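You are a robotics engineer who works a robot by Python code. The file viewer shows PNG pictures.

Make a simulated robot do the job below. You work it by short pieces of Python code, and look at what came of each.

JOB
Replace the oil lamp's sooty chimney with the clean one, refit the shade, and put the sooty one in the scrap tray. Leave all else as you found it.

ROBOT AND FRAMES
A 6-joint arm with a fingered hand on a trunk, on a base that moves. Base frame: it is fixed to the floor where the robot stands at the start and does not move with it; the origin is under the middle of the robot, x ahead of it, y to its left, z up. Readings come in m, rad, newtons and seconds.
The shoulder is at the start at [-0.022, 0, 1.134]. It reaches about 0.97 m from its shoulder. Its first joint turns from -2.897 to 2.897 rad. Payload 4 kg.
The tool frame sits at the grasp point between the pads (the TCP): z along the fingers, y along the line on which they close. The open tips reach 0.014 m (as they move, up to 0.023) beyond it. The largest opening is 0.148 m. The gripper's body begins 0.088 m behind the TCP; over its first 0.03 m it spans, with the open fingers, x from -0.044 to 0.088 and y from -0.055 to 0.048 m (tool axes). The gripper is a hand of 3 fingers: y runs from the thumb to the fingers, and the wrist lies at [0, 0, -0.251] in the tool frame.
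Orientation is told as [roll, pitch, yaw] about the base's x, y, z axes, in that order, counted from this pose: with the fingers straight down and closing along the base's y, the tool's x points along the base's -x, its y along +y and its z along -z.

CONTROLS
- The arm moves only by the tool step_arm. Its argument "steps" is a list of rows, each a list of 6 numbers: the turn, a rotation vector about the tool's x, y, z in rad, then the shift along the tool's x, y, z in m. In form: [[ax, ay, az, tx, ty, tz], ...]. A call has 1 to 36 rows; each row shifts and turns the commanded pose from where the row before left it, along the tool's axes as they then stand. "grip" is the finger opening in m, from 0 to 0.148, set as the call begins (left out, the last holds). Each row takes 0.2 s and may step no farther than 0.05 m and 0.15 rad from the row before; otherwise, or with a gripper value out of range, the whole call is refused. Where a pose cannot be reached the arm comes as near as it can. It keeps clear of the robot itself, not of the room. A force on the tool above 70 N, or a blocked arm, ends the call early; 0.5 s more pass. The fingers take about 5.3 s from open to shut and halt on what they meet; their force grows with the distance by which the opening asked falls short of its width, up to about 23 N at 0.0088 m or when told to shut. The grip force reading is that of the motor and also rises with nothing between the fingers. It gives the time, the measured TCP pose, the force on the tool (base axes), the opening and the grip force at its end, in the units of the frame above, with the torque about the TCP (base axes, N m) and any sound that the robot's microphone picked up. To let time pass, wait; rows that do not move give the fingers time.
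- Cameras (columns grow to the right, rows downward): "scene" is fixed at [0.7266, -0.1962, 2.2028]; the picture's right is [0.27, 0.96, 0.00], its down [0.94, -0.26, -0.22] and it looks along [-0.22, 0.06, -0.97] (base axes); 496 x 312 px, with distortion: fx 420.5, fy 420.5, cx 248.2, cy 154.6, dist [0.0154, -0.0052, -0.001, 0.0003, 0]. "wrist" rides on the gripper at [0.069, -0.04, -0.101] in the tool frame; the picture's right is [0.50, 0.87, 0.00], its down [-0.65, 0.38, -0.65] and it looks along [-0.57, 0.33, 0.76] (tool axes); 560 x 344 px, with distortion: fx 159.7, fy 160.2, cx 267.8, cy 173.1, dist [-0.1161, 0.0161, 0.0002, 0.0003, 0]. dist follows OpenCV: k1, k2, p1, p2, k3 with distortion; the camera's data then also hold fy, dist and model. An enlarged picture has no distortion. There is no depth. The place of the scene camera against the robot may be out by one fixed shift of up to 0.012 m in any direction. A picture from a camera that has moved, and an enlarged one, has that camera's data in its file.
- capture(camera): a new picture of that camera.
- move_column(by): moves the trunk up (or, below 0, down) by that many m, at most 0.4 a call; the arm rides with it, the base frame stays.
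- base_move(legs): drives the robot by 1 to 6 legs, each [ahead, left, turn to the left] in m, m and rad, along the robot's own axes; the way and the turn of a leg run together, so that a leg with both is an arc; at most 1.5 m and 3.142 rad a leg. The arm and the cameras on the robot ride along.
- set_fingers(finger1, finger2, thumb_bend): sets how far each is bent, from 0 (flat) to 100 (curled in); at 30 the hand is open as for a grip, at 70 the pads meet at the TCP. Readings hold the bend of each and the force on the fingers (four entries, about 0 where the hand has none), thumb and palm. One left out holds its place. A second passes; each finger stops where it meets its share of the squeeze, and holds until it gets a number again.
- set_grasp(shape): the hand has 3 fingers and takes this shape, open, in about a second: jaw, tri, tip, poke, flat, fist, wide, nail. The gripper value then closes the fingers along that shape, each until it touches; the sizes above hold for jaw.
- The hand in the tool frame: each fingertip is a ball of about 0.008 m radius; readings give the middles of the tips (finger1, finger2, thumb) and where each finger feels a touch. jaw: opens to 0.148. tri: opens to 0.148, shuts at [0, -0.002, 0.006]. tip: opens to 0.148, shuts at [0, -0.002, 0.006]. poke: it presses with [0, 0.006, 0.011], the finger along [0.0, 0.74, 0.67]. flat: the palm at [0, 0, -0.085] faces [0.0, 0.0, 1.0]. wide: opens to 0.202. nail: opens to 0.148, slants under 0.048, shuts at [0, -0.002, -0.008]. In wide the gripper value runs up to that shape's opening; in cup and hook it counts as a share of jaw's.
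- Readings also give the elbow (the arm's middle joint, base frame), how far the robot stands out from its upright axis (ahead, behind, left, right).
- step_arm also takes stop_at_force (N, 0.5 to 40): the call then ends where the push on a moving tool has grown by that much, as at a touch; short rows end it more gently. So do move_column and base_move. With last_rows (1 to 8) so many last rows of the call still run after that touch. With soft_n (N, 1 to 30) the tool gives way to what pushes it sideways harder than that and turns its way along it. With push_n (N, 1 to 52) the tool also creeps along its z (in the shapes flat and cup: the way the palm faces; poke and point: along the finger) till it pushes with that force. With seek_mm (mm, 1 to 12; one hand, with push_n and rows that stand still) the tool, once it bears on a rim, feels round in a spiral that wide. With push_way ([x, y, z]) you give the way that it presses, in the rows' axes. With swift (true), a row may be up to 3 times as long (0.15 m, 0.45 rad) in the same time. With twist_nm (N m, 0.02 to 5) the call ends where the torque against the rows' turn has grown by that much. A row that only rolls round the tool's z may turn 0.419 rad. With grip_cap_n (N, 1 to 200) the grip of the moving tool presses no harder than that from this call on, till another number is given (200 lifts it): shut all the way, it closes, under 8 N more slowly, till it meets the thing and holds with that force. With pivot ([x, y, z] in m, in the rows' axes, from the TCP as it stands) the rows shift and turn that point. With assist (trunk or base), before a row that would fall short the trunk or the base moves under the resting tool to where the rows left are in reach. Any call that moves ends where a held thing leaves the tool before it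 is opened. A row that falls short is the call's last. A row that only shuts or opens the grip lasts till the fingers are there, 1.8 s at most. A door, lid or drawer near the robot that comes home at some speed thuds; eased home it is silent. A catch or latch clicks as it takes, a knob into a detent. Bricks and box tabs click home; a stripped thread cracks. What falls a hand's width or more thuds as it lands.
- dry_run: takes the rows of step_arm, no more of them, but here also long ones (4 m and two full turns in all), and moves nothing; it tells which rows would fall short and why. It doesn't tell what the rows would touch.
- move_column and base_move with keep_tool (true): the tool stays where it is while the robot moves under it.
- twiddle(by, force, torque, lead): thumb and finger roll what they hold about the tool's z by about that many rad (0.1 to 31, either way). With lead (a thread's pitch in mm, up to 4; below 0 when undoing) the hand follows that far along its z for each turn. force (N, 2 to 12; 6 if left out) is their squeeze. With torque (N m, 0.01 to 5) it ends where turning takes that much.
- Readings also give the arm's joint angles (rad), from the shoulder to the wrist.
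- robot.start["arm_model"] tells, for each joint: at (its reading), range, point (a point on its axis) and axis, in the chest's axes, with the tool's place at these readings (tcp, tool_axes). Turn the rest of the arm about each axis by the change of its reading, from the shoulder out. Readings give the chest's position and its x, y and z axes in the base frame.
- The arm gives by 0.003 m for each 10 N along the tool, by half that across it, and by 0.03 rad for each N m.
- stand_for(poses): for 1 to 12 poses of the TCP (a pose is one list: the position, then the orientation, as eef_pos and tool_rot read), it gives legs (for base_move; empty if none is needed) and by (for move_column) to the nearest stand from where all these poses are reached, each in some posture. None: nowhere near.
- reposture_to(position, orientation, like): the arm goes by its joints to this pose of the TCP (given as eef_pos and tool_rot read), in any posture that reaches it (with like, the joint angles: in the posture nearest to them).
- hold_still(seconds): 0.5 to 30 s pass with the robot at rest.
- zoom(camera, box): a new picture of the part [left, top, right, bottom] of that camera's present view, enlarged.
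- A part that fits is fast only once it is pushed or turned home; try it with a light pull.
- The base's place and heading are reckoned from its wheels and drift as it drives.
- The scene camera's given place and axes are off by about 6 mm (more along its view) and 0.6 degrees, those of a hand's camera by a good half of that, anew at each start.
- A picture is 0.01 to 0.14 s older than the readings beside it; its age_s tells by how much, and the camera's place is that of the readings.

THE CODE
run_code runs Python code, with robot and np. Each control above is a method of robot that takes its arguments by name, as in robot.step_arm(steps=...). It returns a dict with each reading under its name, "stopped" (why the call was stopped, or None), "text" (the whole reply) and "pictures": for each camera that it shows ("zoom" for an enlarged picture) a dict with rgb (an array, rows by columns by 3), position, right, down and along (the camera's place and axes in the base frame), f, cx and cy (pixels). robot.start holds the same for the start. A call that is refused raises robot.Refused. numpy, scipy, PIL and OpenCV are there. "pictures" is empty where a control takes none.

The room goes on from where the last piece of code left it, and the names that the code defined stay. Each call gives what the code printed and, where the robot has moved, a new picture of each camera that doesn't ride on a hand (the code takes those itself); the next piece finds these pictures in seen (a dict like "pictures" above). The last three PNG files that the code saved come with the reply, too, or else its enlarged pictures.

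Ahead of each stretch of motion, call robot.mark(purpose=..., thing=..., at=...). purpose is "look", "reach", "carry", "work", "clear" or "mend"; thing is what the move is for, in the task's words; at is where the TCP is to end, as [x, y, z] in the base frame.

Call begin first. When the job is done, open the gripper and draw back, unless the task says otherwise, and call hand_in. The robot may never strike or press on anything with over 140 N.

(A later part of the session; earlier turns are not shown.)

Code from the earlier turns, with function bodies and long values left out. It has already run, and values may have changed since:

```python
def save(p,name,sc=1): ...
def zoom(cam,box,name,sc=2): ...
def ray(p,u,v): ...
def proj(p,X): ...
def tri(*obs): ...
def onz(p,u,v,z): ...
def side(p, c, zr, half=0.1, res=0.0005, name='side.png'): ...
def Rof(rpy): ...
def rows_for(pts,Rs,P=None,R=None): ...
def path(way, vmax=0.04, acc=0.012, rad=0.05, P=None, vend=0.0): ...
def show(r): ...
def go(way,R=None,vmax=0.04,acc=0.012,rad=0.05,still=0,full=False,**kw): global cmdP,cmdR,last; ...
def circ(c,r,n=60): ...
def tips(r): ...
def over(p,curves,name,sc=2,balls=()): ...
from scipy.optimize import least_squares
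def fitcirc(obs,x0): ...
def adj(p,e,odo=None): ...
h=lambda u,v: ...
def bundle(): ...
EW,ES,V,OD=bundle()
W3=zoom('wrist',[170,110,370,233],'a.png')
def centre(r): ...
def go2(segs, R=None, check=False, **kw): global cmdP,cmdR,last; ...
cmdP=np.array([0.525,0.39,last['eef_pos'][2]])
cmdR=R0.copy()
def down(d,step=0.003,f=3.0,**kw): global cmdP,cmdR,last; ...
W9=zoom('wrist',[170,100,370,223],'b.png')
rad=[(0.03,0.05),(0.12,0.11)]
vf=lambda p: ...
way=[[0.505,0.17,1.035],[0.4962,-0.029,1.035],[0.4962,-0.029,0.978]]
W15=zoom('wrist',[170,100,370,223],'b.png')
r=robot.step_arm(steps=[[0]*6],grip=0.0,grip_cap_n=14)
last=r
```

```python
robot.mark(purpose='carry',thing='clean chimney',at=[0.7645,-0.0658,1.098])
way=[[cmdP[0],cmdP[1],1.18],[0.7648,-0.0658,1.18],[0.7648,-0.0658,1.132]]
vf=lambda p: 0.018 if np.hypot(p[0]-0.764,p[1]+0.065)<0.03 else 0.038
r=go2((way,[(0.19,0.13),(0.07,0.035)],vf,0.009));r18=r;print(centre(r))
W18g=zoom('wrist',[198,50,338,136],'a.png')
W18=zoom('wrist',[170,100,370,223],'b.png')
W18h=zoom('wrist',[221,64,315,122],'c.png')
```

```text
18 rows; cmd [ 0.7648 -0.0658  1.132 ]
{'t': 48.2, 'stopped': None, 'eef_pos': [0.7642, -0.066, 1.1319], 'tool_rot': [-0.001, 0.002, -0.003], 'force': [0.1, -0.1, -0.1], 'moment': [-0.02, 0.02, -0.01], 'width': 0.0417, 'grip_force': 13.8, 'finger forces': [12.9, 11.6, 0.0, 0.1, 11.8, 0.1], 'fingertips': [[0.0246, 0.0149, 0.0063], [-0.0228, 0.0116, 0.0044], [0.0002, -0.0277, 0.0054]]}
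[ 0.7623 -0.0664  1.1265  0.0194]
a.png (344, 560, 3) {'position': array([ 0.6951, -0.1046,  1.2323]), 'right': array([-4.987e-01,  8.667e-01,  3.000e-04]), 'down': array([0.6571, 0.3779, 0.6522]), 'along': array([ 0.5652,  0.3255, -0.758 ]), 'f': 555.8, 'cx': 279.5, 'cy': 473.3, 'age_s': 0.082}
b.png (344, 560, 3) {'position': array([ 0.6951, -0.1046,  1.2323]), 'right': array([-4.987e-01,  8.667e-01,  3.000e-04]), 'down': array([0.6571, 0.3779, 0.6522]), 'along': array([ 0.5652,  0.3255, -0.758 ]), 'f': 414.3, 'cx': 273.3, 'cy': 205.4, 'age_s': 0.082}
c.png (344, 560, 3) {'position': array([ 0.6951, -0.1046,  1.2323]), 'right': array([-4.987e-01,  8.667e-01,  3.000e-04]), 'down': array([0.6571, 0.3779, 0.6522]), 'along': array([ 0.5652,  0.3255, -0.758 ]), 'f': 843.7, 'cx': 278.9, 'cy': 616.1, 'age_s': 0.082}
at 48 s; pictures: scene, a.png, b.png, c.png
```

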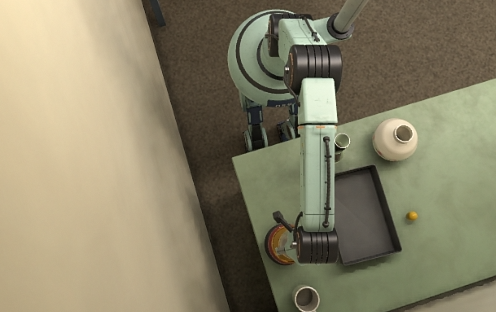

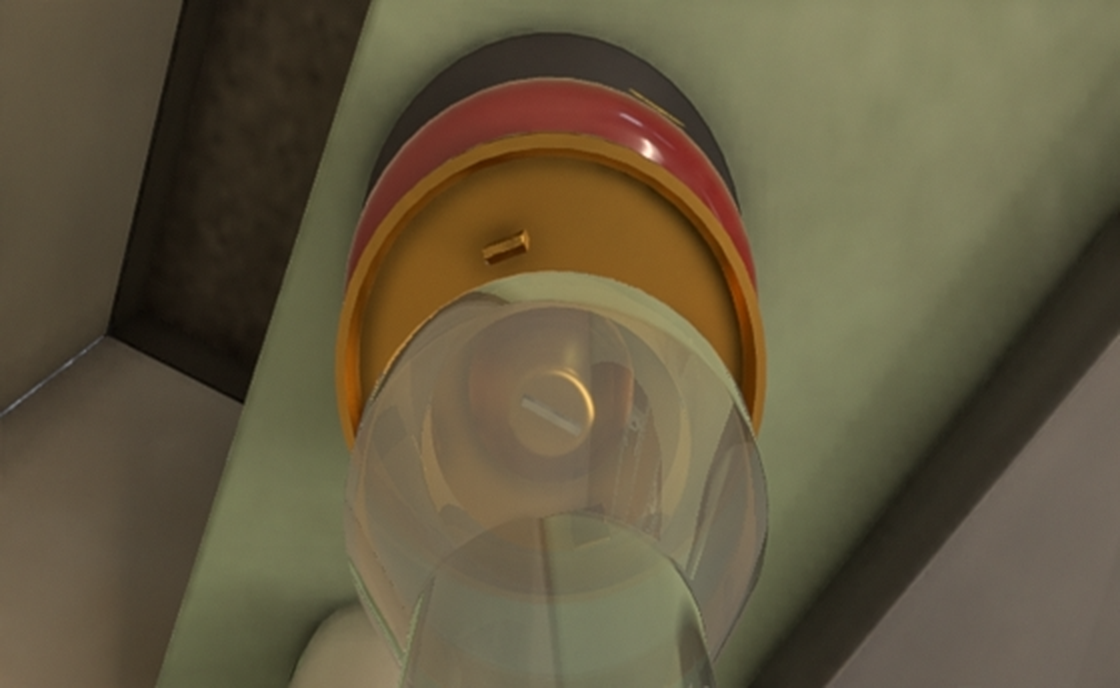

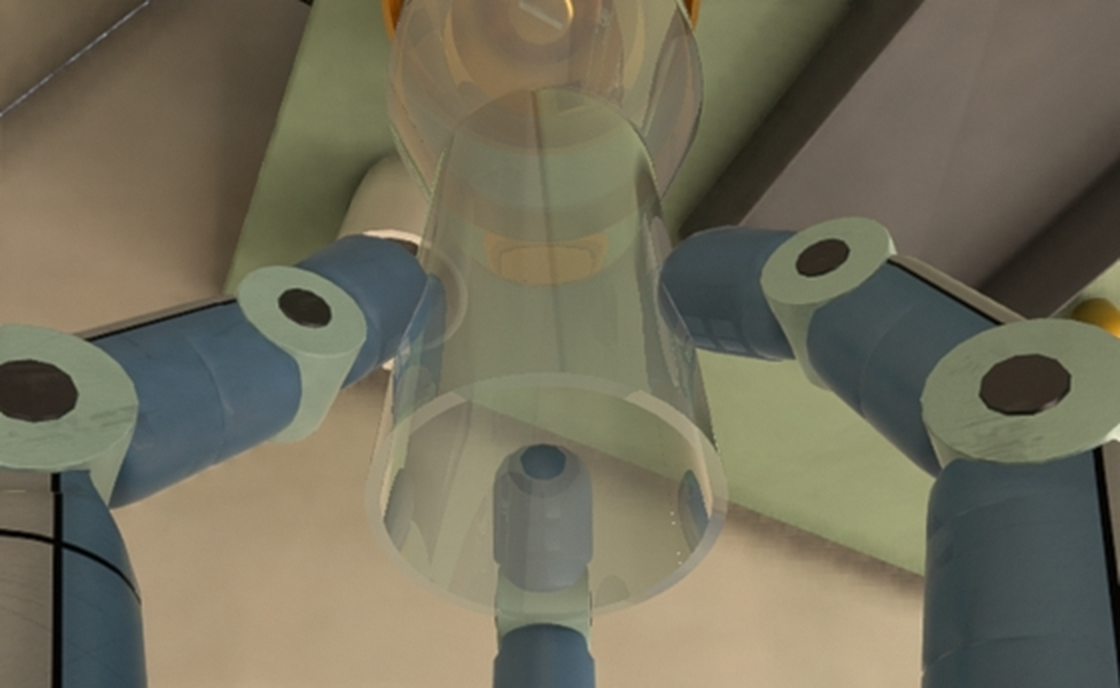

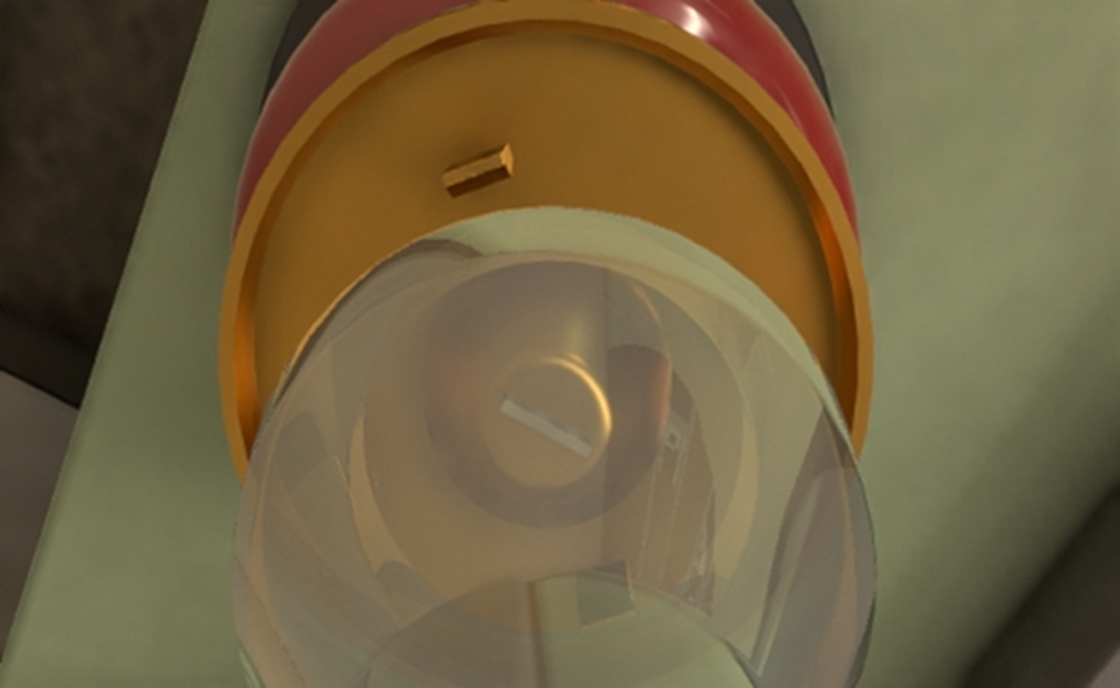

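```python
def downto(xy,z,step=0.003,f=3.0,k=3,**kw):
    global cmdP,cmdR,last
    d=cmdP[2]-z;n=int(np.ceil(abs(d)/step));xy=np.array(xy)
    pts=[np.r_[cmdP[:2]+(xy-cmdP[:2])*min(1,(i+1)/k),cmdP[2]-d*(i+1)/n] for i in range(n)]
    r=robot.step_arm(steps=rows_for(pts,[cmdR]*n),stop_at_force=f,**kw);last=r
    if r['stopped']: cmdP=np.r_[xy,r['eef_pos'][2]]
    else: cmdP=pts[-1]
    print(r['text']);return r
r=downto([0.7657,-0.066],1.093,step=0.003,f=6);print(centre(r))
W19g=zoom('wrist',[198,50,338,136],'a.png')
W19=zoom('wrist',[170,100,370,223],'b.png')
```

```text
t: 51.5
eef_pos: [0.7647, -0.0652, 1.0976]
tool_rot: [-0.001, 0.001, -0.003]
force: [-0.1, -0.4, 0.8]
moment: [0.0, 0.0, 0.05]
width: 0.0422
grip_force: 13.7
shape: jaw
bend: [59.0, 61.0, 58.0]
finger forces: [13.9, 13.3, 0.0, 0.0, 12.8, 0.0]
fingertips: [[0.0254, 0.0145, 0.0049], [-0.0228, 0.0116, 0.0044], [0.0002, -0.0277, 0.0054]]
touch: [[0.0209, 0.0121, 0.0051], [-0.0181, 0.0096, 0.0041], [-0.0001, -0.0241, 0.0049]]
joint angles: [0.246, 0.463, 0.0, 1.319, 0.03, 1.239, -1.833]
elbow: [0.4366, 0.02, 1.4226]
joints allow a turn about the tool's z of: [4.712, -1.047]
trunk travel left (down, up): [-0.282, 0.035]
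robot x, y, heading: [0.2282, 0.0711, -0.012]
stands out: [0.602, 0.272, 0.352, 0.26]
chest position: [0.1739, 0.0727, 1.1372]
chest axes: [[0.9922, -0.0105, -0.1238], [0.0106, 0.9999, 0.0], [0.1238, -0.0013, 0.9923]]
stopped in row 13: the force on the tool changed by as much as was asked; the commanded pose now lies on the row's line, as far along as the tool got
[ 0.7626 -0.0654  1.0927  0.0196]
a.png (344, 560, 3) {'position': array([ 0.6967, -0.1046,  1.1972]), 'right': array([-0.4994,  0.8664, -0.0025]), 'down': array([0.6558, 0.3799, 0.6524]), 'along': array([ 0.5661,  0.3241, -0.7579]), 'f': 555.8, 'cx': 279.5, 'cy': 473.3, 'age_s': 0.107}
b.png (344, 560, 3) {'position': array([ 0.6967, -0.1046,  1.1972]), 'right': array([-0.4994,  0.8664, -0.0025]), 'down': array([0.6558, 0.3799, 0.6524]), 'along': array([ 0.5661,  0.3241, -0.7579]), 'f': 414.3, 'cx': 273.3, 'cy': 205.4, 'age_s': 0.107}
at 51 s; pictures: scene, a.png, b.png
```

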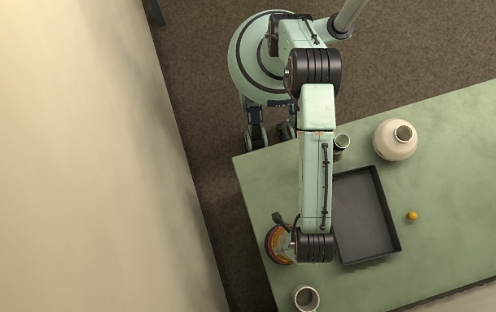

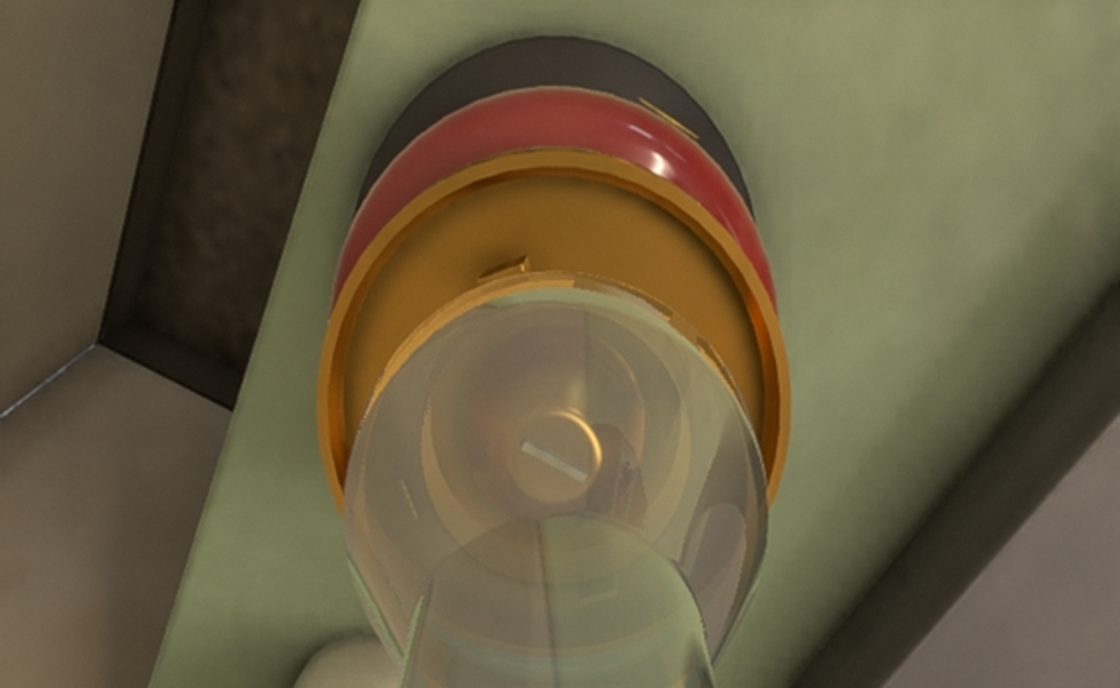

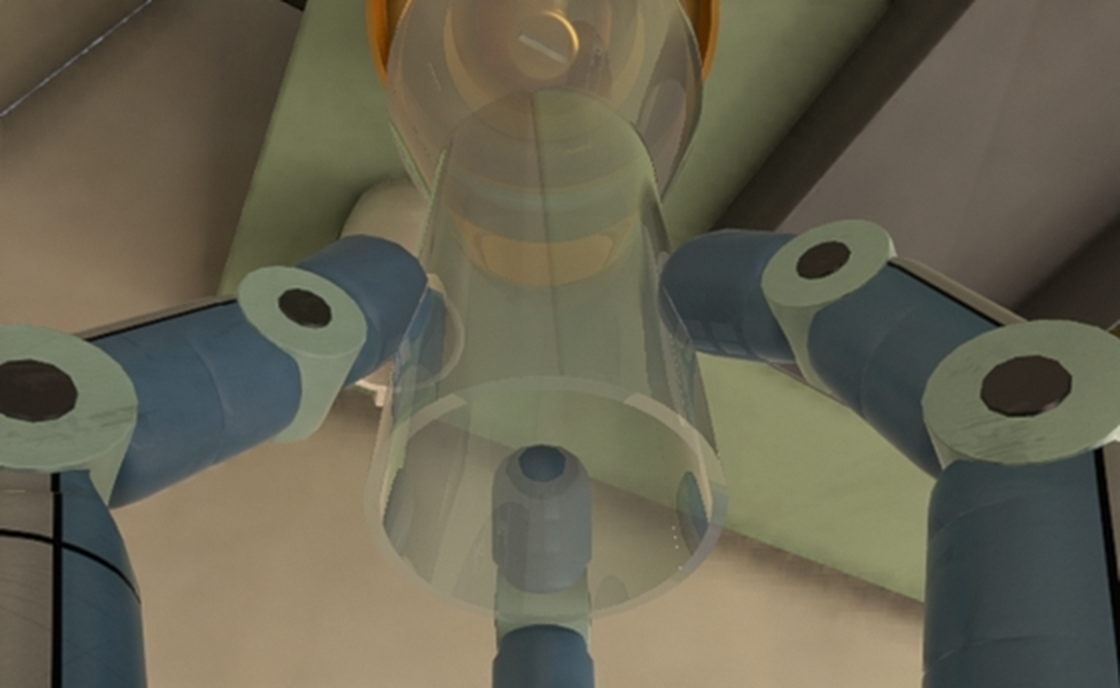

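```python
robot.mark(purpose='clear',thing='clean chimney',at=[0.7657,-0.066,1.16])
r=robot.step_arm(steps=[[0]*6],grip=0.082);last=r;show(r);r20=r
W20=zoom('wrist',[170,100,370,223],'a.png')
over(adj(W20,EW),[circ(V['top'][:3],V['top'][3])],'a.png')
W20g=robot.zoom(camera='wrist',box=[198,50,338,136])['pictures']['zoom']
robot.mark(purpose='reach',thing='shade',at=[0.524,0.39,0.911])
way=[[cmdP[0],cmdP[1],1.19],[0.524,0.39,1.15],[0.524,0.39,0.9112]]
vf=lambda p: 0.012 if p[2]<0.935 else 0.045
r=go2((way,[(0.05,0.09),(0.22,0.19)],vf,0.011));r21=r
W21=zoom('wrist',[150,50,390,197],'b.png')
Z21=zoom('scene',[250,215,334,268],'c.png')
```

```text
{'t': 52.6, 'stopped': None, 'eef_pos': [0.7658, -0.0646, 1.0983], 'tool_rot': [-0.001, 0.001, -0.003], 'force': [0.0, -0.4, 0.5], 'moment': [0.04, 0.02, -0.02], 'width': 0.0812, 'grip_force': 0.0, 'finger forces': [0.0, 0.0, 0.0, 0.0, 0.1, 0.1], 'fingertips': [[0.0421, 0.0248, 0.0059], [-0.0421, 0.0247, 0.0057], [-0.0004, -0.0489, 0.0058]]}
a.png (344, 560, 3) {'position': array([ 0.6956, -0.105 ,  1.1973]), 'right': array([-0.4991,  0.8665, -0.0017]), 'down': array([0.656 , 0.379 , 0.6526]), 'along': array([ 0.5662,  0.3246, -0.7577]), 'f': 414.3, 'cx': 273.3, 'cy': 205.4, 'age_s': 0.094}
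22 rows; cmd [0.524  0.39   0.9112]
{'t': 57.5, 'stopped': None, 'eef_pos': [0.5238, 0.3907, 0.9115], 'tool_rot': [-0.001, 0.001, -0.003], 'force': [0.5, -0.1, -0.3], 'moment': [0.02, 0.0, -0.03], 'width': 0.0817, 'grip_force': 0.1, 'finger forces': [0.0, 0.0, 0.1, 0.0, 0.0, 0.0], 'fingertips': [[0.0421, 0.0248, 0.0059], [-0.043, 0.025, 0.0062], [-0.0004, -0.0489, 0.0058]]}
b.png (344, 560, 3) {'position': array([0.4536, 0.3518, 1.0117]), 'right': array([-4.989e-01,  8.666e-01,  5.000e-04]), 'down': array([0.6571, 0.3779, 0.6522]), 'along': array([ 0.5651,  0.3258, -0.7581]), 'f': 319.2, 'cx': 274.5, 'cy': 289.5, 'age_s': 0.098}
c.png (312, 496, 3) {'position': array([ 0.7266, -0.1962,  2.2028]), 'right': array([0.2679, 0.9634, 0.    ]), 'down': array([ 0.9389, -0.2611, -0.2243]), 'along': array([-0.2161,  0.0601, -0.9745]), 'f': 2474.5, 'cx': -9.7, 'cy': -355.6, 'age_s': 0.106}
at 57 s; pictures: scene, a.png, b.png, c.png
```

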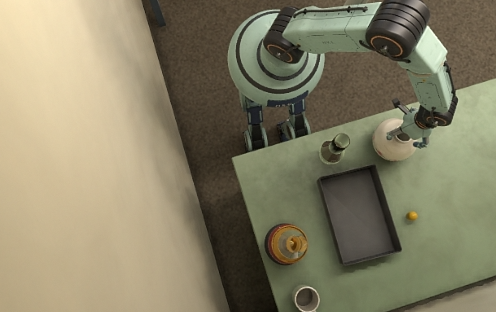

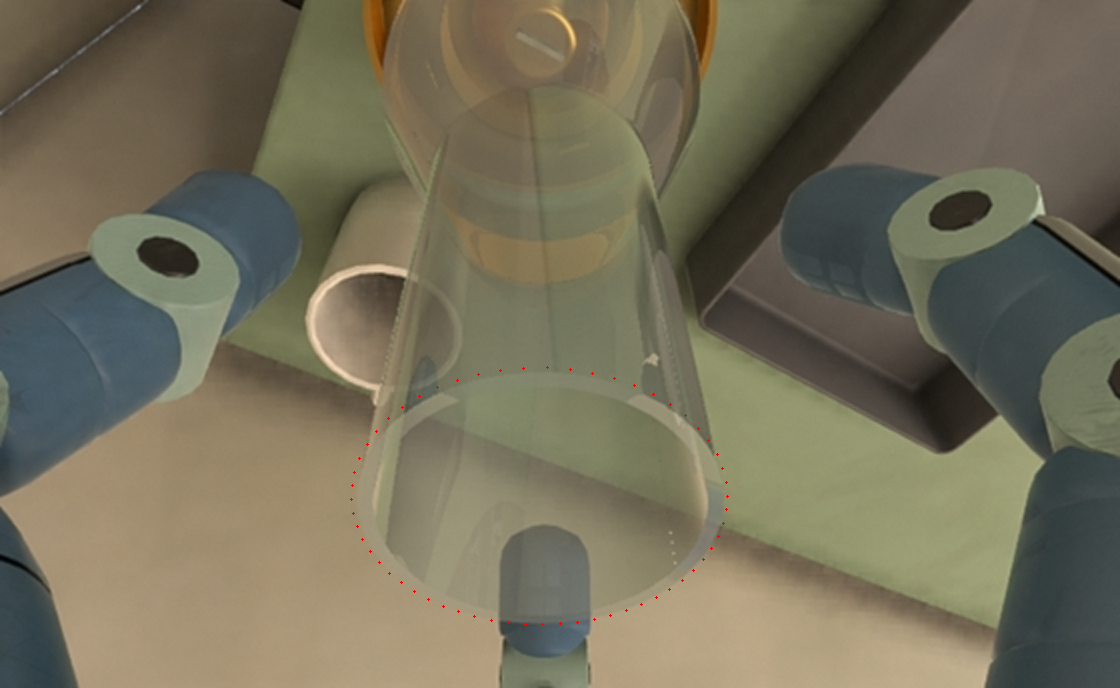

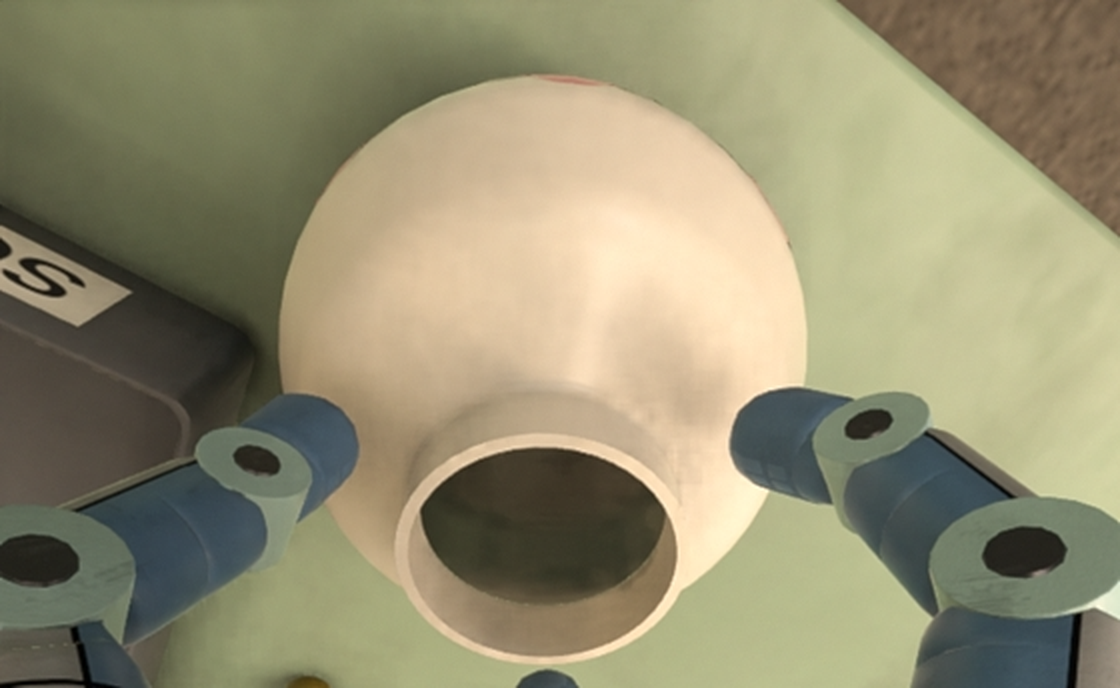

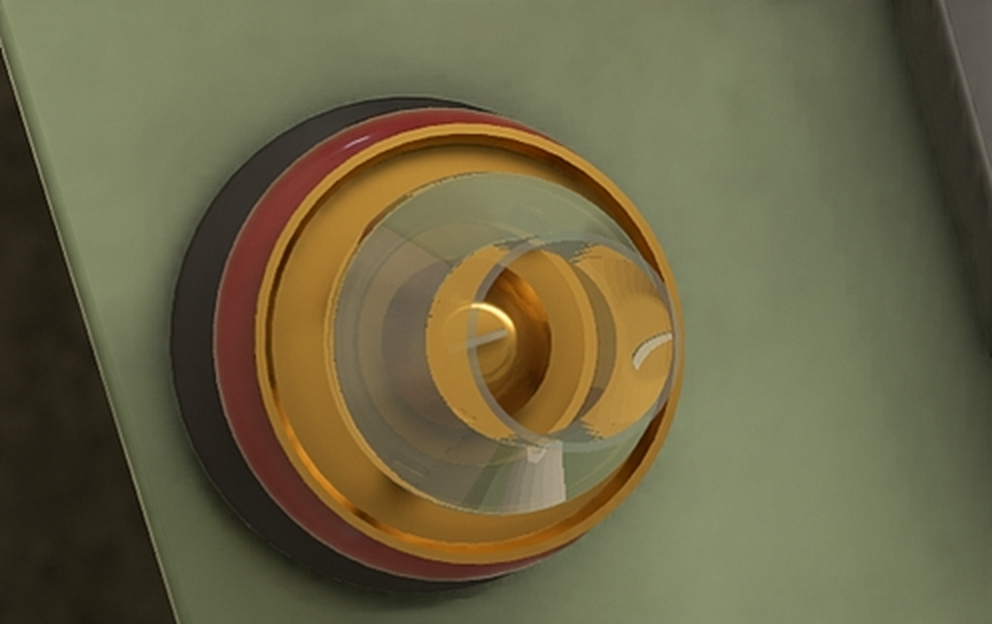

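```python
r=robot.step_arm(steps=[[0]*6],grip=0.0,grip_cap_n=14);last=r;show(r);print(centre(r))
ff=r['finger forces']
if 0.05<r['width']<0.06 and min(ff[0],ff[1],ff[4])>7:
    robot.mark(purpose='carry',thing='shade',at=[0.7642,-0.0651,1.06])
    way=[[0.524,0.39,1.30],[0.7642,-0.0651,1.317],[0.7642,-0.0651,1.155]]
    vf=lambda p: (0.018 if p[2]<1.2 else 0.025) if np.hypot(p[0]-0.764,p[1]+0.065)<0.05 else 0.045
    r=go2((way,[(0.25,0.25),(0.06,0.03)],vf,0.009));r22=r;print(centre(r))
    W22=zoom('wrist',[150,50,390,197],'a.png')
    W22n=zoom('wrist',[208,124,328,198],'b.png')
```

```text
{'t': 59.2, 'stopped': None, 'eef_pos': [0.5236, 0.3904, 0.9113], 'tool_rot': [-0.001, 0.001, -0.003], 'force': [0.0, -0.4, 0.3], 'moment': [0.01, 0.0, -0.02], 'width': 0.0542, 'grip_force': 14.2, 'finger forces': [12.0, 11.5, 0.0, 0.1, 12.1, 0.1], 'fingertips': [[0.0287, 0.0174, 0.0051], [-0.0301, 0.0174, 0.0052], [-0.0003, -0.0352, 0.0066]]}
[0.5243 0.3897 0.9057 0.0265]
30 rows; cmd [ 0.7642 -0.0651  1.155 ]
{'t': 65.7, 'stopped': None, 'eef_pos': [0.7641, -0.0649, 1.1548], 'tool_rot': [-0.001, 0.002, -0.003], 'force': [0.4, -0.1, -3.6], 'moment': [-0.01, 0.02, 0.0], 'width': 0.0544, 'grip_force': 13.9, 'finger forces': [12.3, 12.7, 0.0, 0.1, 11.6, 0.0], 'fingertips': [[0.0285, 0.0165, 0.0062], [-0.0287, 0.0178, 0.0048], [0.0, -0.0345, 0.0045]]}
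[ 0.7646 -0.0657  1.1496  0.0258]
a.png (344, 560, 3) {'position': array([ 0.6961, -0.1051,  1.2558]), 'right': array([-0.4991,  0.8665, -0.0011]), 'down': array([0.6553, 0.3784, 0.6538]), 'along': array([ 0.5671,  0.3256, -0.7566]), 'f': 319.2, 'cx': 274.5, 'cy': 289.5, 'age_s': 0.095}
b.png (344, 560, 3) {'position': array([ 0.6961, -0.1051,  1.2558]), 'right': array([-0.4991,  0.8665, -0.0011]), 'down': array([0.6553, 0.3784, 0.6538]), 'along': array([ 0.5671,  0.3256, -0.7566]), 'f': 723.9, 'cx': 279.0, 'cy': 228.5, 'age_s': 0.095}
at 66 s; pictures: scene, a.png, b.png
```

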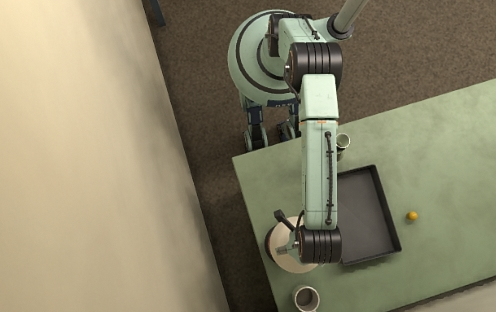

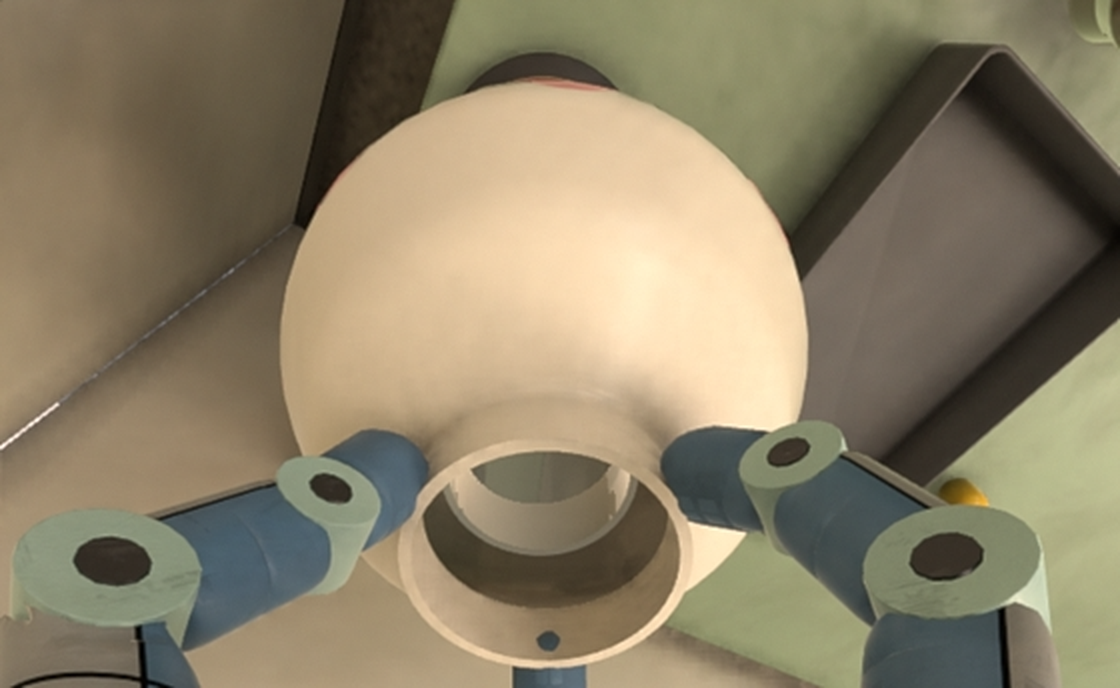

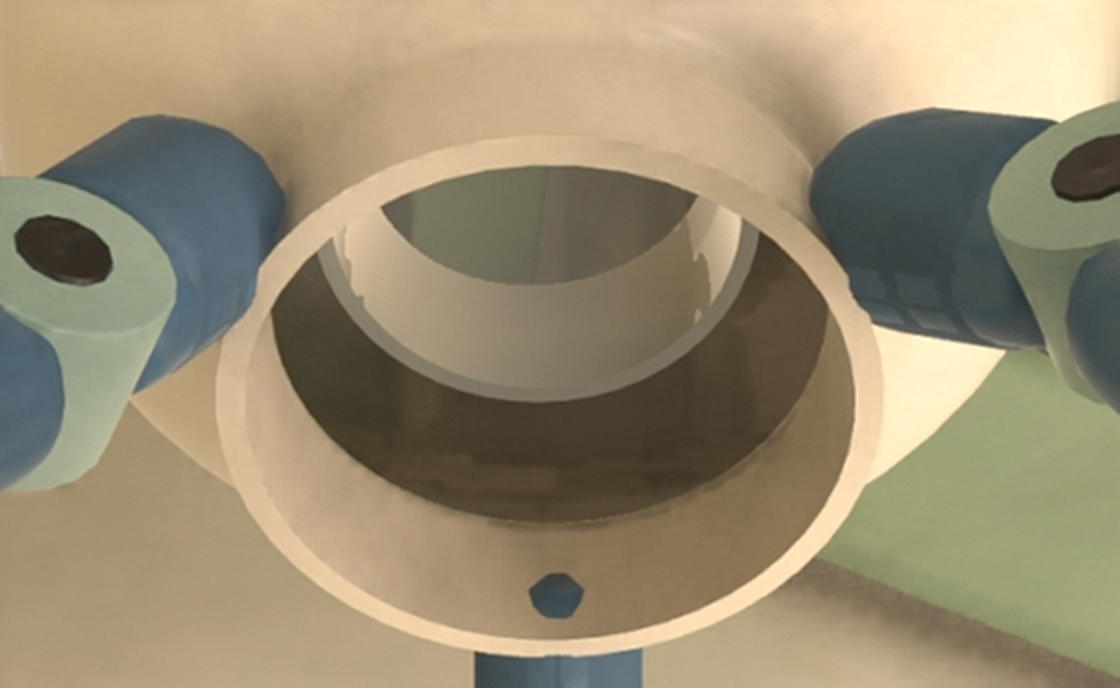

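```python
def fit1(p,pp,x0,fix):
    q=adj(p,EW);free=[i for i in range(4) if i not in fix]
    def res(y):
        x=np.array(x0,float);x[free]=y;out=[]
        for uv in pp:
            o,d=ray(q,*h(*uv));X=o+d*(x[2]-o[2])/d[2];out.append((np.linalg.norm(X-x[:3])-x[3])*1000)
        return out
    s=least_squares(res,np.array(x0,float)[free]);x=np.array(x0,float);x[free]=s.x;return x.round(4),s.fun.round(2)
print('neck now',fit1(W22n,[(215,392),(885,392),(550,135),(550,657),(300,569),(810,563)],[.764,-.065,1.157,.0291],[3]))
print('neck first',fit1(W3,[(336,318),(726,318),(532,158)],[.764,-.065,1.062,.0291],[3]))
print('sooty top',fit1(W9,[(359,502),(724,502),(541,378),(541,628)],[.764,-.065,1.124,.0236],[3]))
print('clean top',fit1(W20,[(357,497),(725,497),(541,372),(541,624)],[.764,-.065,1.124,.0236],[3]))
pp=[(317,250),(541,402),(759,232),(380,342),(700,338)]
print('top now',fit1(W22n,pp,[.764,-.065,1.1245,.0236],[2,3]),fit1(W22n,pp,[.764,-.065,1.1245,.0236],[3]))
```

```text
neck now (array([ 0.7657, -0.064 ,  1.1573,  0.0291]), array([-0.04, -0.12,  0.09,  0.04, -0.03,  0.06]))
neck first (array([ 0.7639, -0.0654,  1.0629,  0.0291]), array([0., 0., 0.]))
sooty top (array([ 0.7637, -0.0647,  1.1252,  0.0236]), array([-0.11, -0.11,  0.13,  0.09]))
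clean top (array([ 0.7641, -0.0647,  1.1237,  0.0236]), array([-0.05, -0.05,  0.06,  0.04]))
top now (array([ 0.7653, -0.0661,  1.1245,  0.0236]), array([-0.19,  0.37, -0.24, -0.29, -0.21])) (array([ 0.7666, -0.0653,  1.1226,  0.0236]), array([ 0.1 ,  0.25,  0.06, -0.24, -0.18]))
at 66 s; pictures: none, as the robot has not moved
```

```python
r=downto([0.7635,-0.0669],1.055,step=0.004,f=5,k=2);print(centre(r))
W23=zoom('wrist',[170,110,370,233],'a.png')
W23w=zoom('wrist',[150,50,390,197],'b.png')
```

```text
t: 71.6
eef_pos: [0.7626, -0.067, 1.06]
tool_rot: [-0.001, 0.002, -0.003]
force: [0.3, -0.2, -1.8]
moment: [-0.01, 0.03, 0.02]
width: 0.0544
grip_force: 13.8
shape: jaw
bend: [56.0, 56.0, 55.0]
finger forces: [12.9, 13.7, 0.0, 0.1, 11.6, 0.0]
fingertips: [[0.0291, 0.0181, 0.0056], [-0.0304, 0.0182, 0.0049], [0.0, -0.0345, 0.0045]]
touch: [[0.0253, 0.0156, 0.0064], [-0.025, 0.015, 0.0052], [-0.0008, -0.0289, 0.0051]]
joint angles: [0.246, 0.485, 0.0, 1.389, 0.031, 1.147, -1.836]
elbow: [0.4453, 0.021, 1.421]
joints allow a turn about the tool's z of: [4.712, -1.047]
trunk travel left (down, up): [-0.282, 0.035]
robot x, y, heading: [0.2282, 0.0711, -0.012]
stands out: [0.604, 0.272, 0.352, 0.26]
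chest position: [0.1742, 0.0727, 1.1372]
chest axes: [[0.9922, -0.0105, -0.124], [0.0106, 0.9999, 0.0], [0.124, -0.0014, 0.9923]]
stopped in row 26: the force on the tool changed by as much as was asked; the commanded pose now lies on the row's line, as far along as the tool got
[ 0.7633 -0.0668  1.055   0.0267]
a.png (344, 560, 3) {'position': array([ 0.694 , -0.1063,  1.1608]), 'right': array([-0.4991,  0.8665, -0.001 ]), 'down': array([0.6564, 0.3789, 0.6523]), 'along': array([ 0.5656,  0.3249, -0.758 ]), 'f': 417.1, 'cx': 273.3, 'cy': 176.4, 'age_s': 0.102}
b.png (344, 560, 3) {'position': array([ 0.694 , -0.1063,  1.1608]), 'right': array([-0.4991,  0.8665, -0.001 ]), 'down': array([0.6564, 0.3789, 0.6523]), 'along': array([ 0.5656,  0.3249, -0.758 ]), 'f': 319.2, 'cx': 274.5, 'cy': 289.5, 'age_s': 0.102}
at 72 s; pictures: scene, a.png, b.png
```

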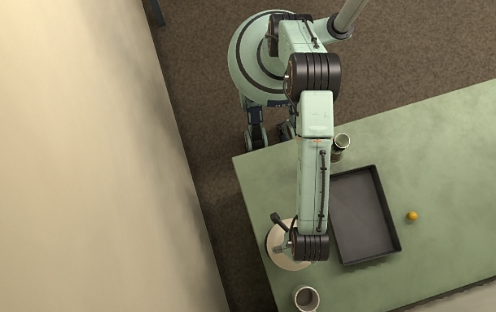

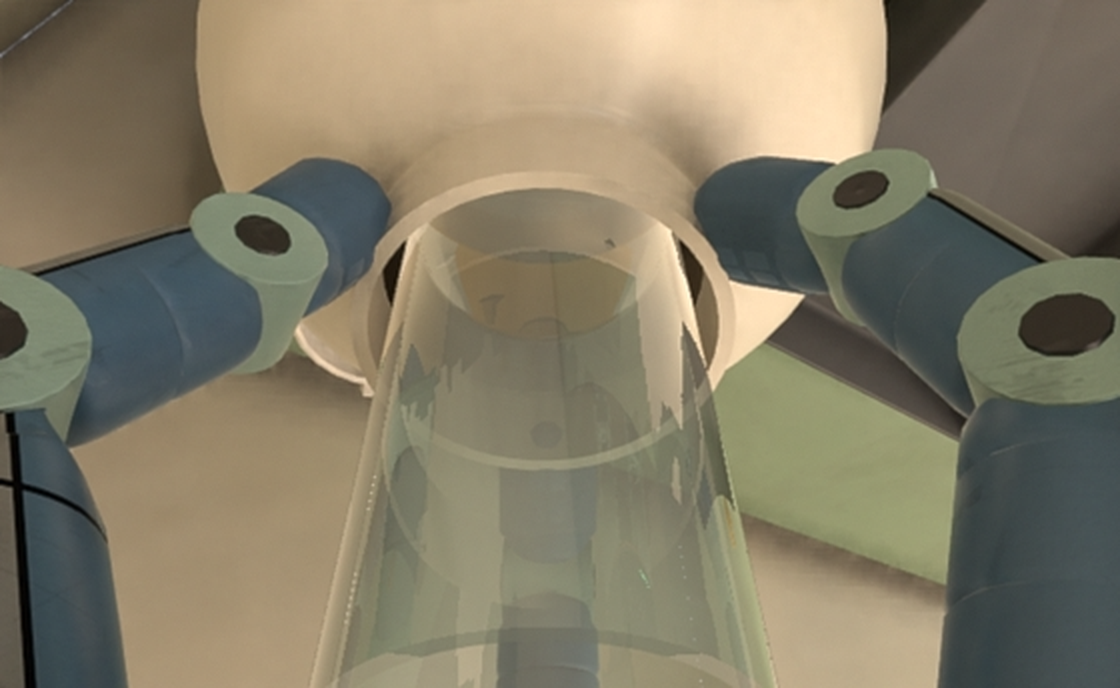

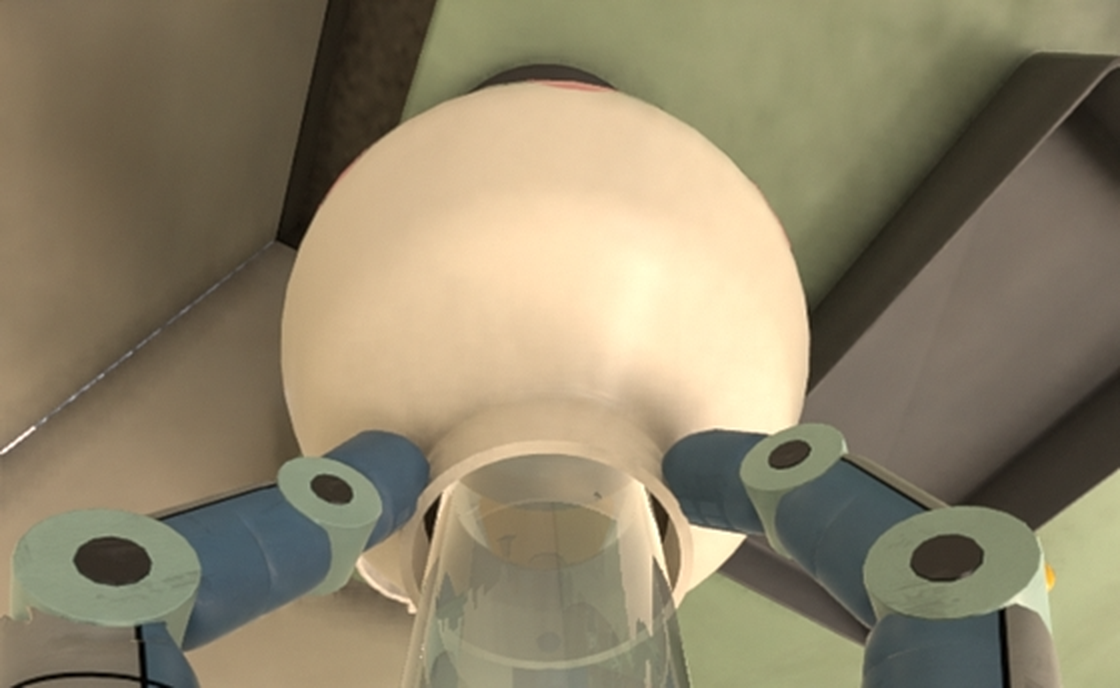

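```python
robot.mark(purpose='clear',thing='shade',at=[0.7635,-0.0669,1.16])
r=robot.step_arm(steps=[[0]*6],grip=0.082);last=r;show(r)
W24=zoom('wrist',[170,110,370,233],'a.png')
robot.mark(purpose='reach',thing='sooty chimney',at=[0.505,0.17,0.948])
way=[[cmdP[0],cmdP[1],1.195],[0.5055,0.17,1.12],[0.5055,0.17,0.949]]
vf=lambda p: 0.022 if (p[2]<0.99 or np.hypot(p[0]-0.764,p[1]+0.066)<0.01) else 0.042
r=go2((way,[(0.045,0.08),(0.12,0.085)],vf,0.01));r25=r
W25=zoom('wrist',[170,100,370,223],'b.png')
Z25=zoom('scene',[255,215,339,268],'c.png')
```

```text
{'t': 72.7, 'stopped': None, 'eef_pos': [0.7626, -0.067, 1.06], 'tool_rot': [-0.001, 0.001, -0.003], 'force': [0.1, 0.2, 0.1], 'moment': [-0.02, 0.0, 0.01], 'width': 0.0814, 'grip_force': 0.1, 'finger forces': [0.0, 0.0, 0.0, 0.0, 0.1, 0.1], 'fingertips': [[0.0427, 0.0255, 0.0057], [-0.0412, 0.0251, 0.0063], [0.0, -0.049, 0.0059]]}
a.png (344, 560, 3) {'position': array([ 0.6939, -0.1063,  1.1608]), 'right': array([-0.4992,  0.8665, -0.0015]), 'down': array([0.656 , 0.3791, 0.6525]), 'along': array([ 0.566 ,  0.3248, -0.7578]), 'f': 417.1, 'cx': 273.3, 'cy': 176.4, 'age_s': 0.09}
22 rows; cmd [0.5055 0.17   0.949 ]
{'t': 77.4, 'stopped': None, 'eef_pos': [0.503, 0.1709, 0.9496], 'tool_rot': [-0.001, 0.002, -0.003], 'force': [0.3, 0.8, 0.6], 'moment': [0.06, -0.01, -0.02], 'width': 0.0815, 'grip_force': 0.0, 'finger forces': [0.0, 0.1, 0.0, 0.1, 0.0, 0.1], 'fingertips': [[0.0427, 0.0255, 0.0057], [-0.0412, 0.0251, 0.0063], [0.0, -0.049, 0.0059]]}
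b.png (344, 560, 3) {'position': array([0.4347, 0.1318, 1.0501]), 'right': array([-4.989e-01,  8.667e-01, -8.000e-04]), 'down': array([0.6569, 0.3788, 0.652 ]), 'along': array([ 0.5654,  0.3247, -0.7583]), 'f': 414.3, 'cx': 273.3, 'cy': 205.4, 'age_s': 0.087}
c.png (312, 496, 3) {'position': array([ 0.7266, -0.1962,  2.2028]), 'right': array([0.2679, 0.9634, 0.    ]), 'down': array([ 0.9389, -0.2611, -0.2243]), 'along': array([-0.2161,  0.0601, -0.9745]), 'f': 2470.7, 'cx': -38.7, 'cy': -354.6, 'age_s': 0.095}
at 77 s; pictures: scene, a.png, b.png, c.png
```

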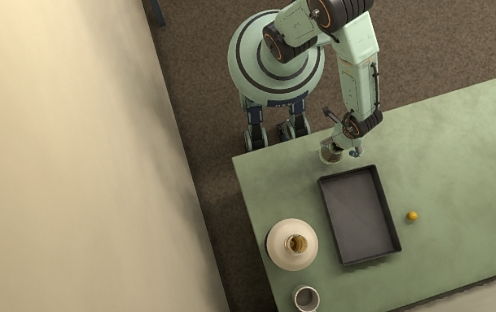

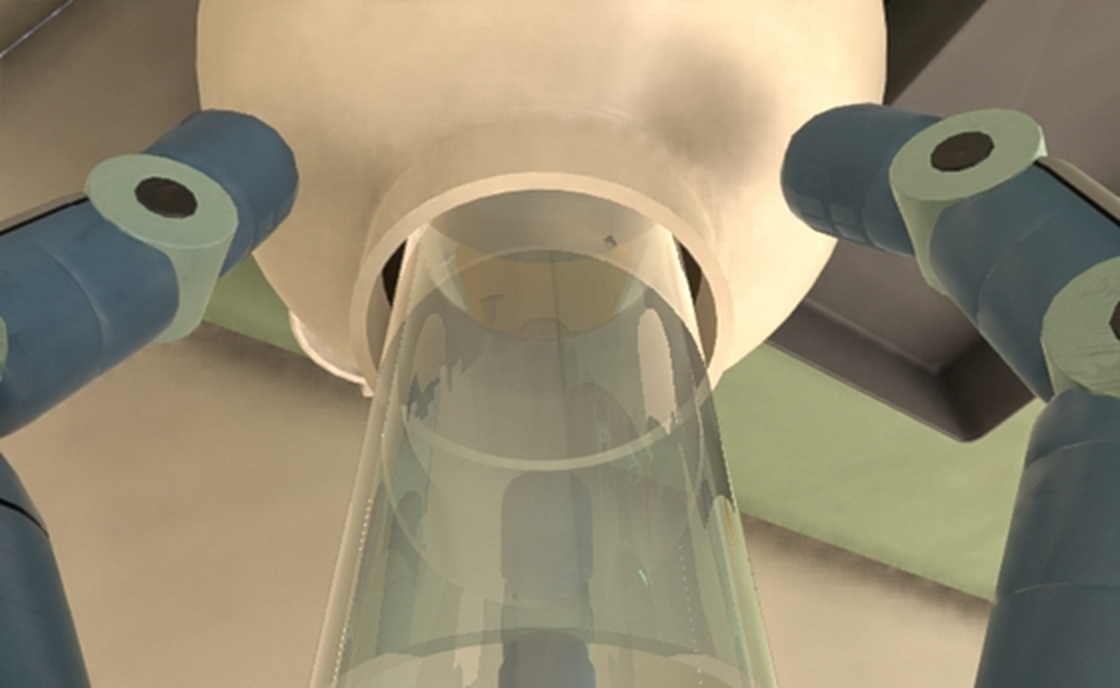

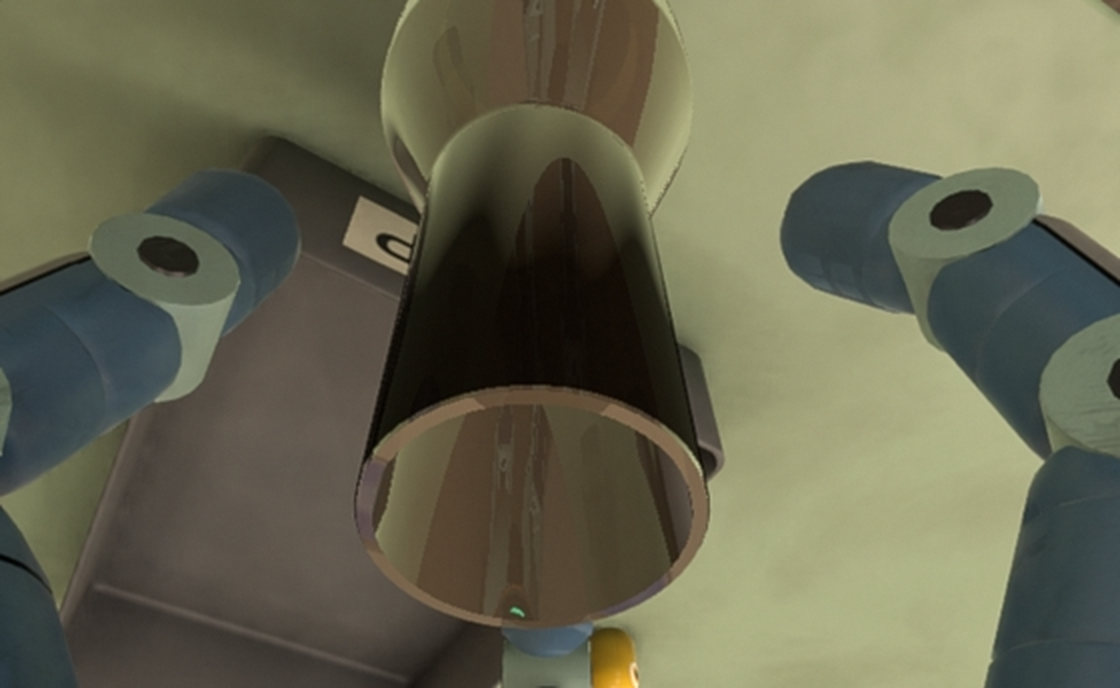

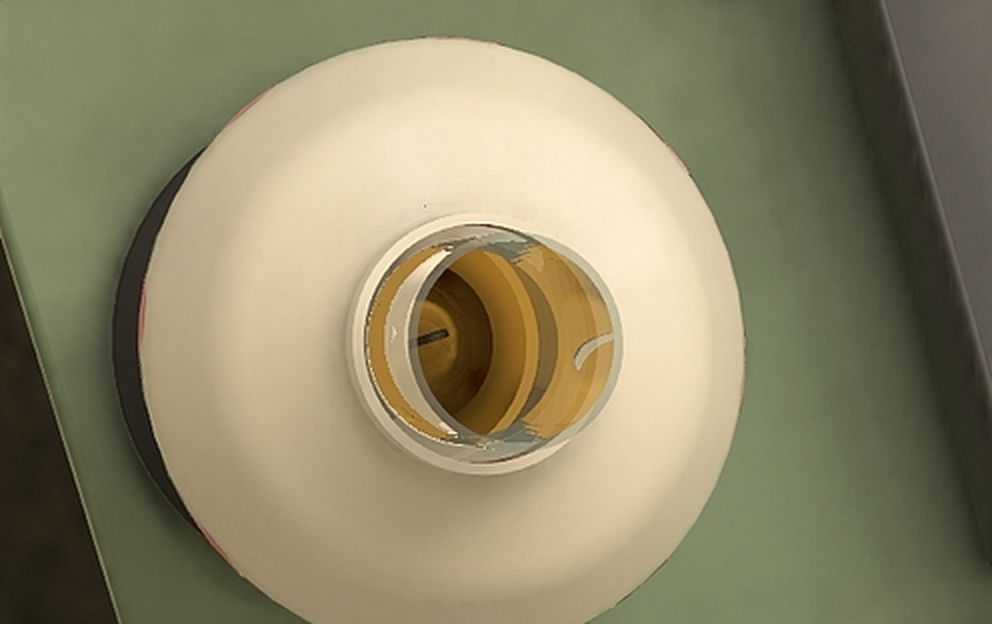

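```python
r=robot.step_arm(steps=[[0]*6],grip=0.0,grip_cap_n=14);last=r;show(r)
ff=r['finger forces']
if 0.038<r['width']<0.05 and min(ff[0],ff[1],ff[4])>7:
    robot.mark(purpose='carry',thing='sooty chimney',at=[0.72,0.196,0.953])
    way=[[cmdP[0],cmdP[1],1.06],[0.72,0.196,1.06],[0.72,0.196,0.972]]
    r=go2((way,[(0.055,0.05),(0.08,0.06)],lambda p:0.032,0.009))
    if r and not r['stopped']:
        r=down(0.03,step=0.0025,f=2.5)
        W26=zoom('wrist',[150,50,390,197],'a.png')
```

```text
{'t': 79.4, 'stopped': None, 'eef_pos': [0.5034, 0.1711, 0.9497], 'tool_rot': [-0.001, 0.001, -0.003], 'force': [0.5, 0.1, 0.2], 'moment': [-0.02, -0.01, -0.02], 'width': 0.0414, 'grip_force': 14.0, 'finger forces': [10.6, 10.4, 0.1, 0.0, 10.8, 0.0], 'fingertips': [[0.0238, 0.0139, 0.0062], [-0.0259, 0.0152, 0.0059], [0.0003, -0.0273, 0.0059]]}
16 rows; cmd [0.72  0.196 0.972]
{'t': 83.0, 'stopped': None, 'eef_pos': [0.7199, 0.1962, 0.9717], 'tool_rot': [-0.001, 0.002, -0.003], 'force': [-0.2, 0.1, -0.9], 'moment': [-0.02, 0.05, -0.04], 'width': 0.0415, 'grip_force': 13.7, 'finger forces': [12.4, 12.3, 0.1, 0.1, 12.4, 0.1], 'fingertips': [[0.0238, 0.0139, 0.005], [-0.0262, 0.0163, 0.0058], [0.0003, -0.0271, 0.0051]]}
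t: 85.5
eef_pos: [0.7193, 0.1955, 0.9531]
tool_rot: [-0.001, 0.001, -0.003]
force: [0.4, 0.5, -1.5]
moment: [0.0, 0.0, 0.01]
width: 0.0416
grip_force: 14.0
shape: jaw
bend: [60.0, 58.0, 59.0]
finger forces: [12.4, 13.1, 0.1, 0.0, 12.7, 0.0]
fingertips: [[0.0238, 0.0139, 0.005], [-0.0261, 0.0151, 0.0042], [0.0004, -0.0271, 0.0061]]
touch: [[0.0192, 0.0107, 0.005], [-0.0224, 0.013, 0.0047], [-0.0011, -0.022, 0.0067]]
joint angles: [-0.251, 0.511, 0.0, 1.696, -0.045, 0.815, -1.3]
elbow: [0.449, 0.1254, 1.4116]
joints allow a turn about the tool's z of: [4.189, -1.571]
trunk travel left (down, up): [-0.282, 0.035]
robot x, y, heading: [0.2282, 0.0711, -0.012]
stands out: [0.555, 0.272, 0.352, 0.26]
chest position: [0.174, 0.0728, 1.1372]
chest axes: [[0.9922, -0.0105, -0.1239], [0.0106, 0.9999, 0.0], [0.1239, -0.0013, 0.9923]]
stopped in row 10: the force on the tool changed by as much as was asked; the commanded pose now lies on the row's line, as far along as the tool got
a.png (344, 560, 3) {'position': array([0.6508, 0.1558, 1.0528]), 'right': array([-4.980e-01,  8.672e-01,  8.000e-04]), 'down': array([0.6575, 0.377 , 0.6524]), 'along': array([ 0.5655,  0.3253, -0.7579]), 'f': 319.2, 'cx': 274.5, 'cy': 289.5, 'age_s': 0.08}
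at 86 s; pictures: scene, a.png
```

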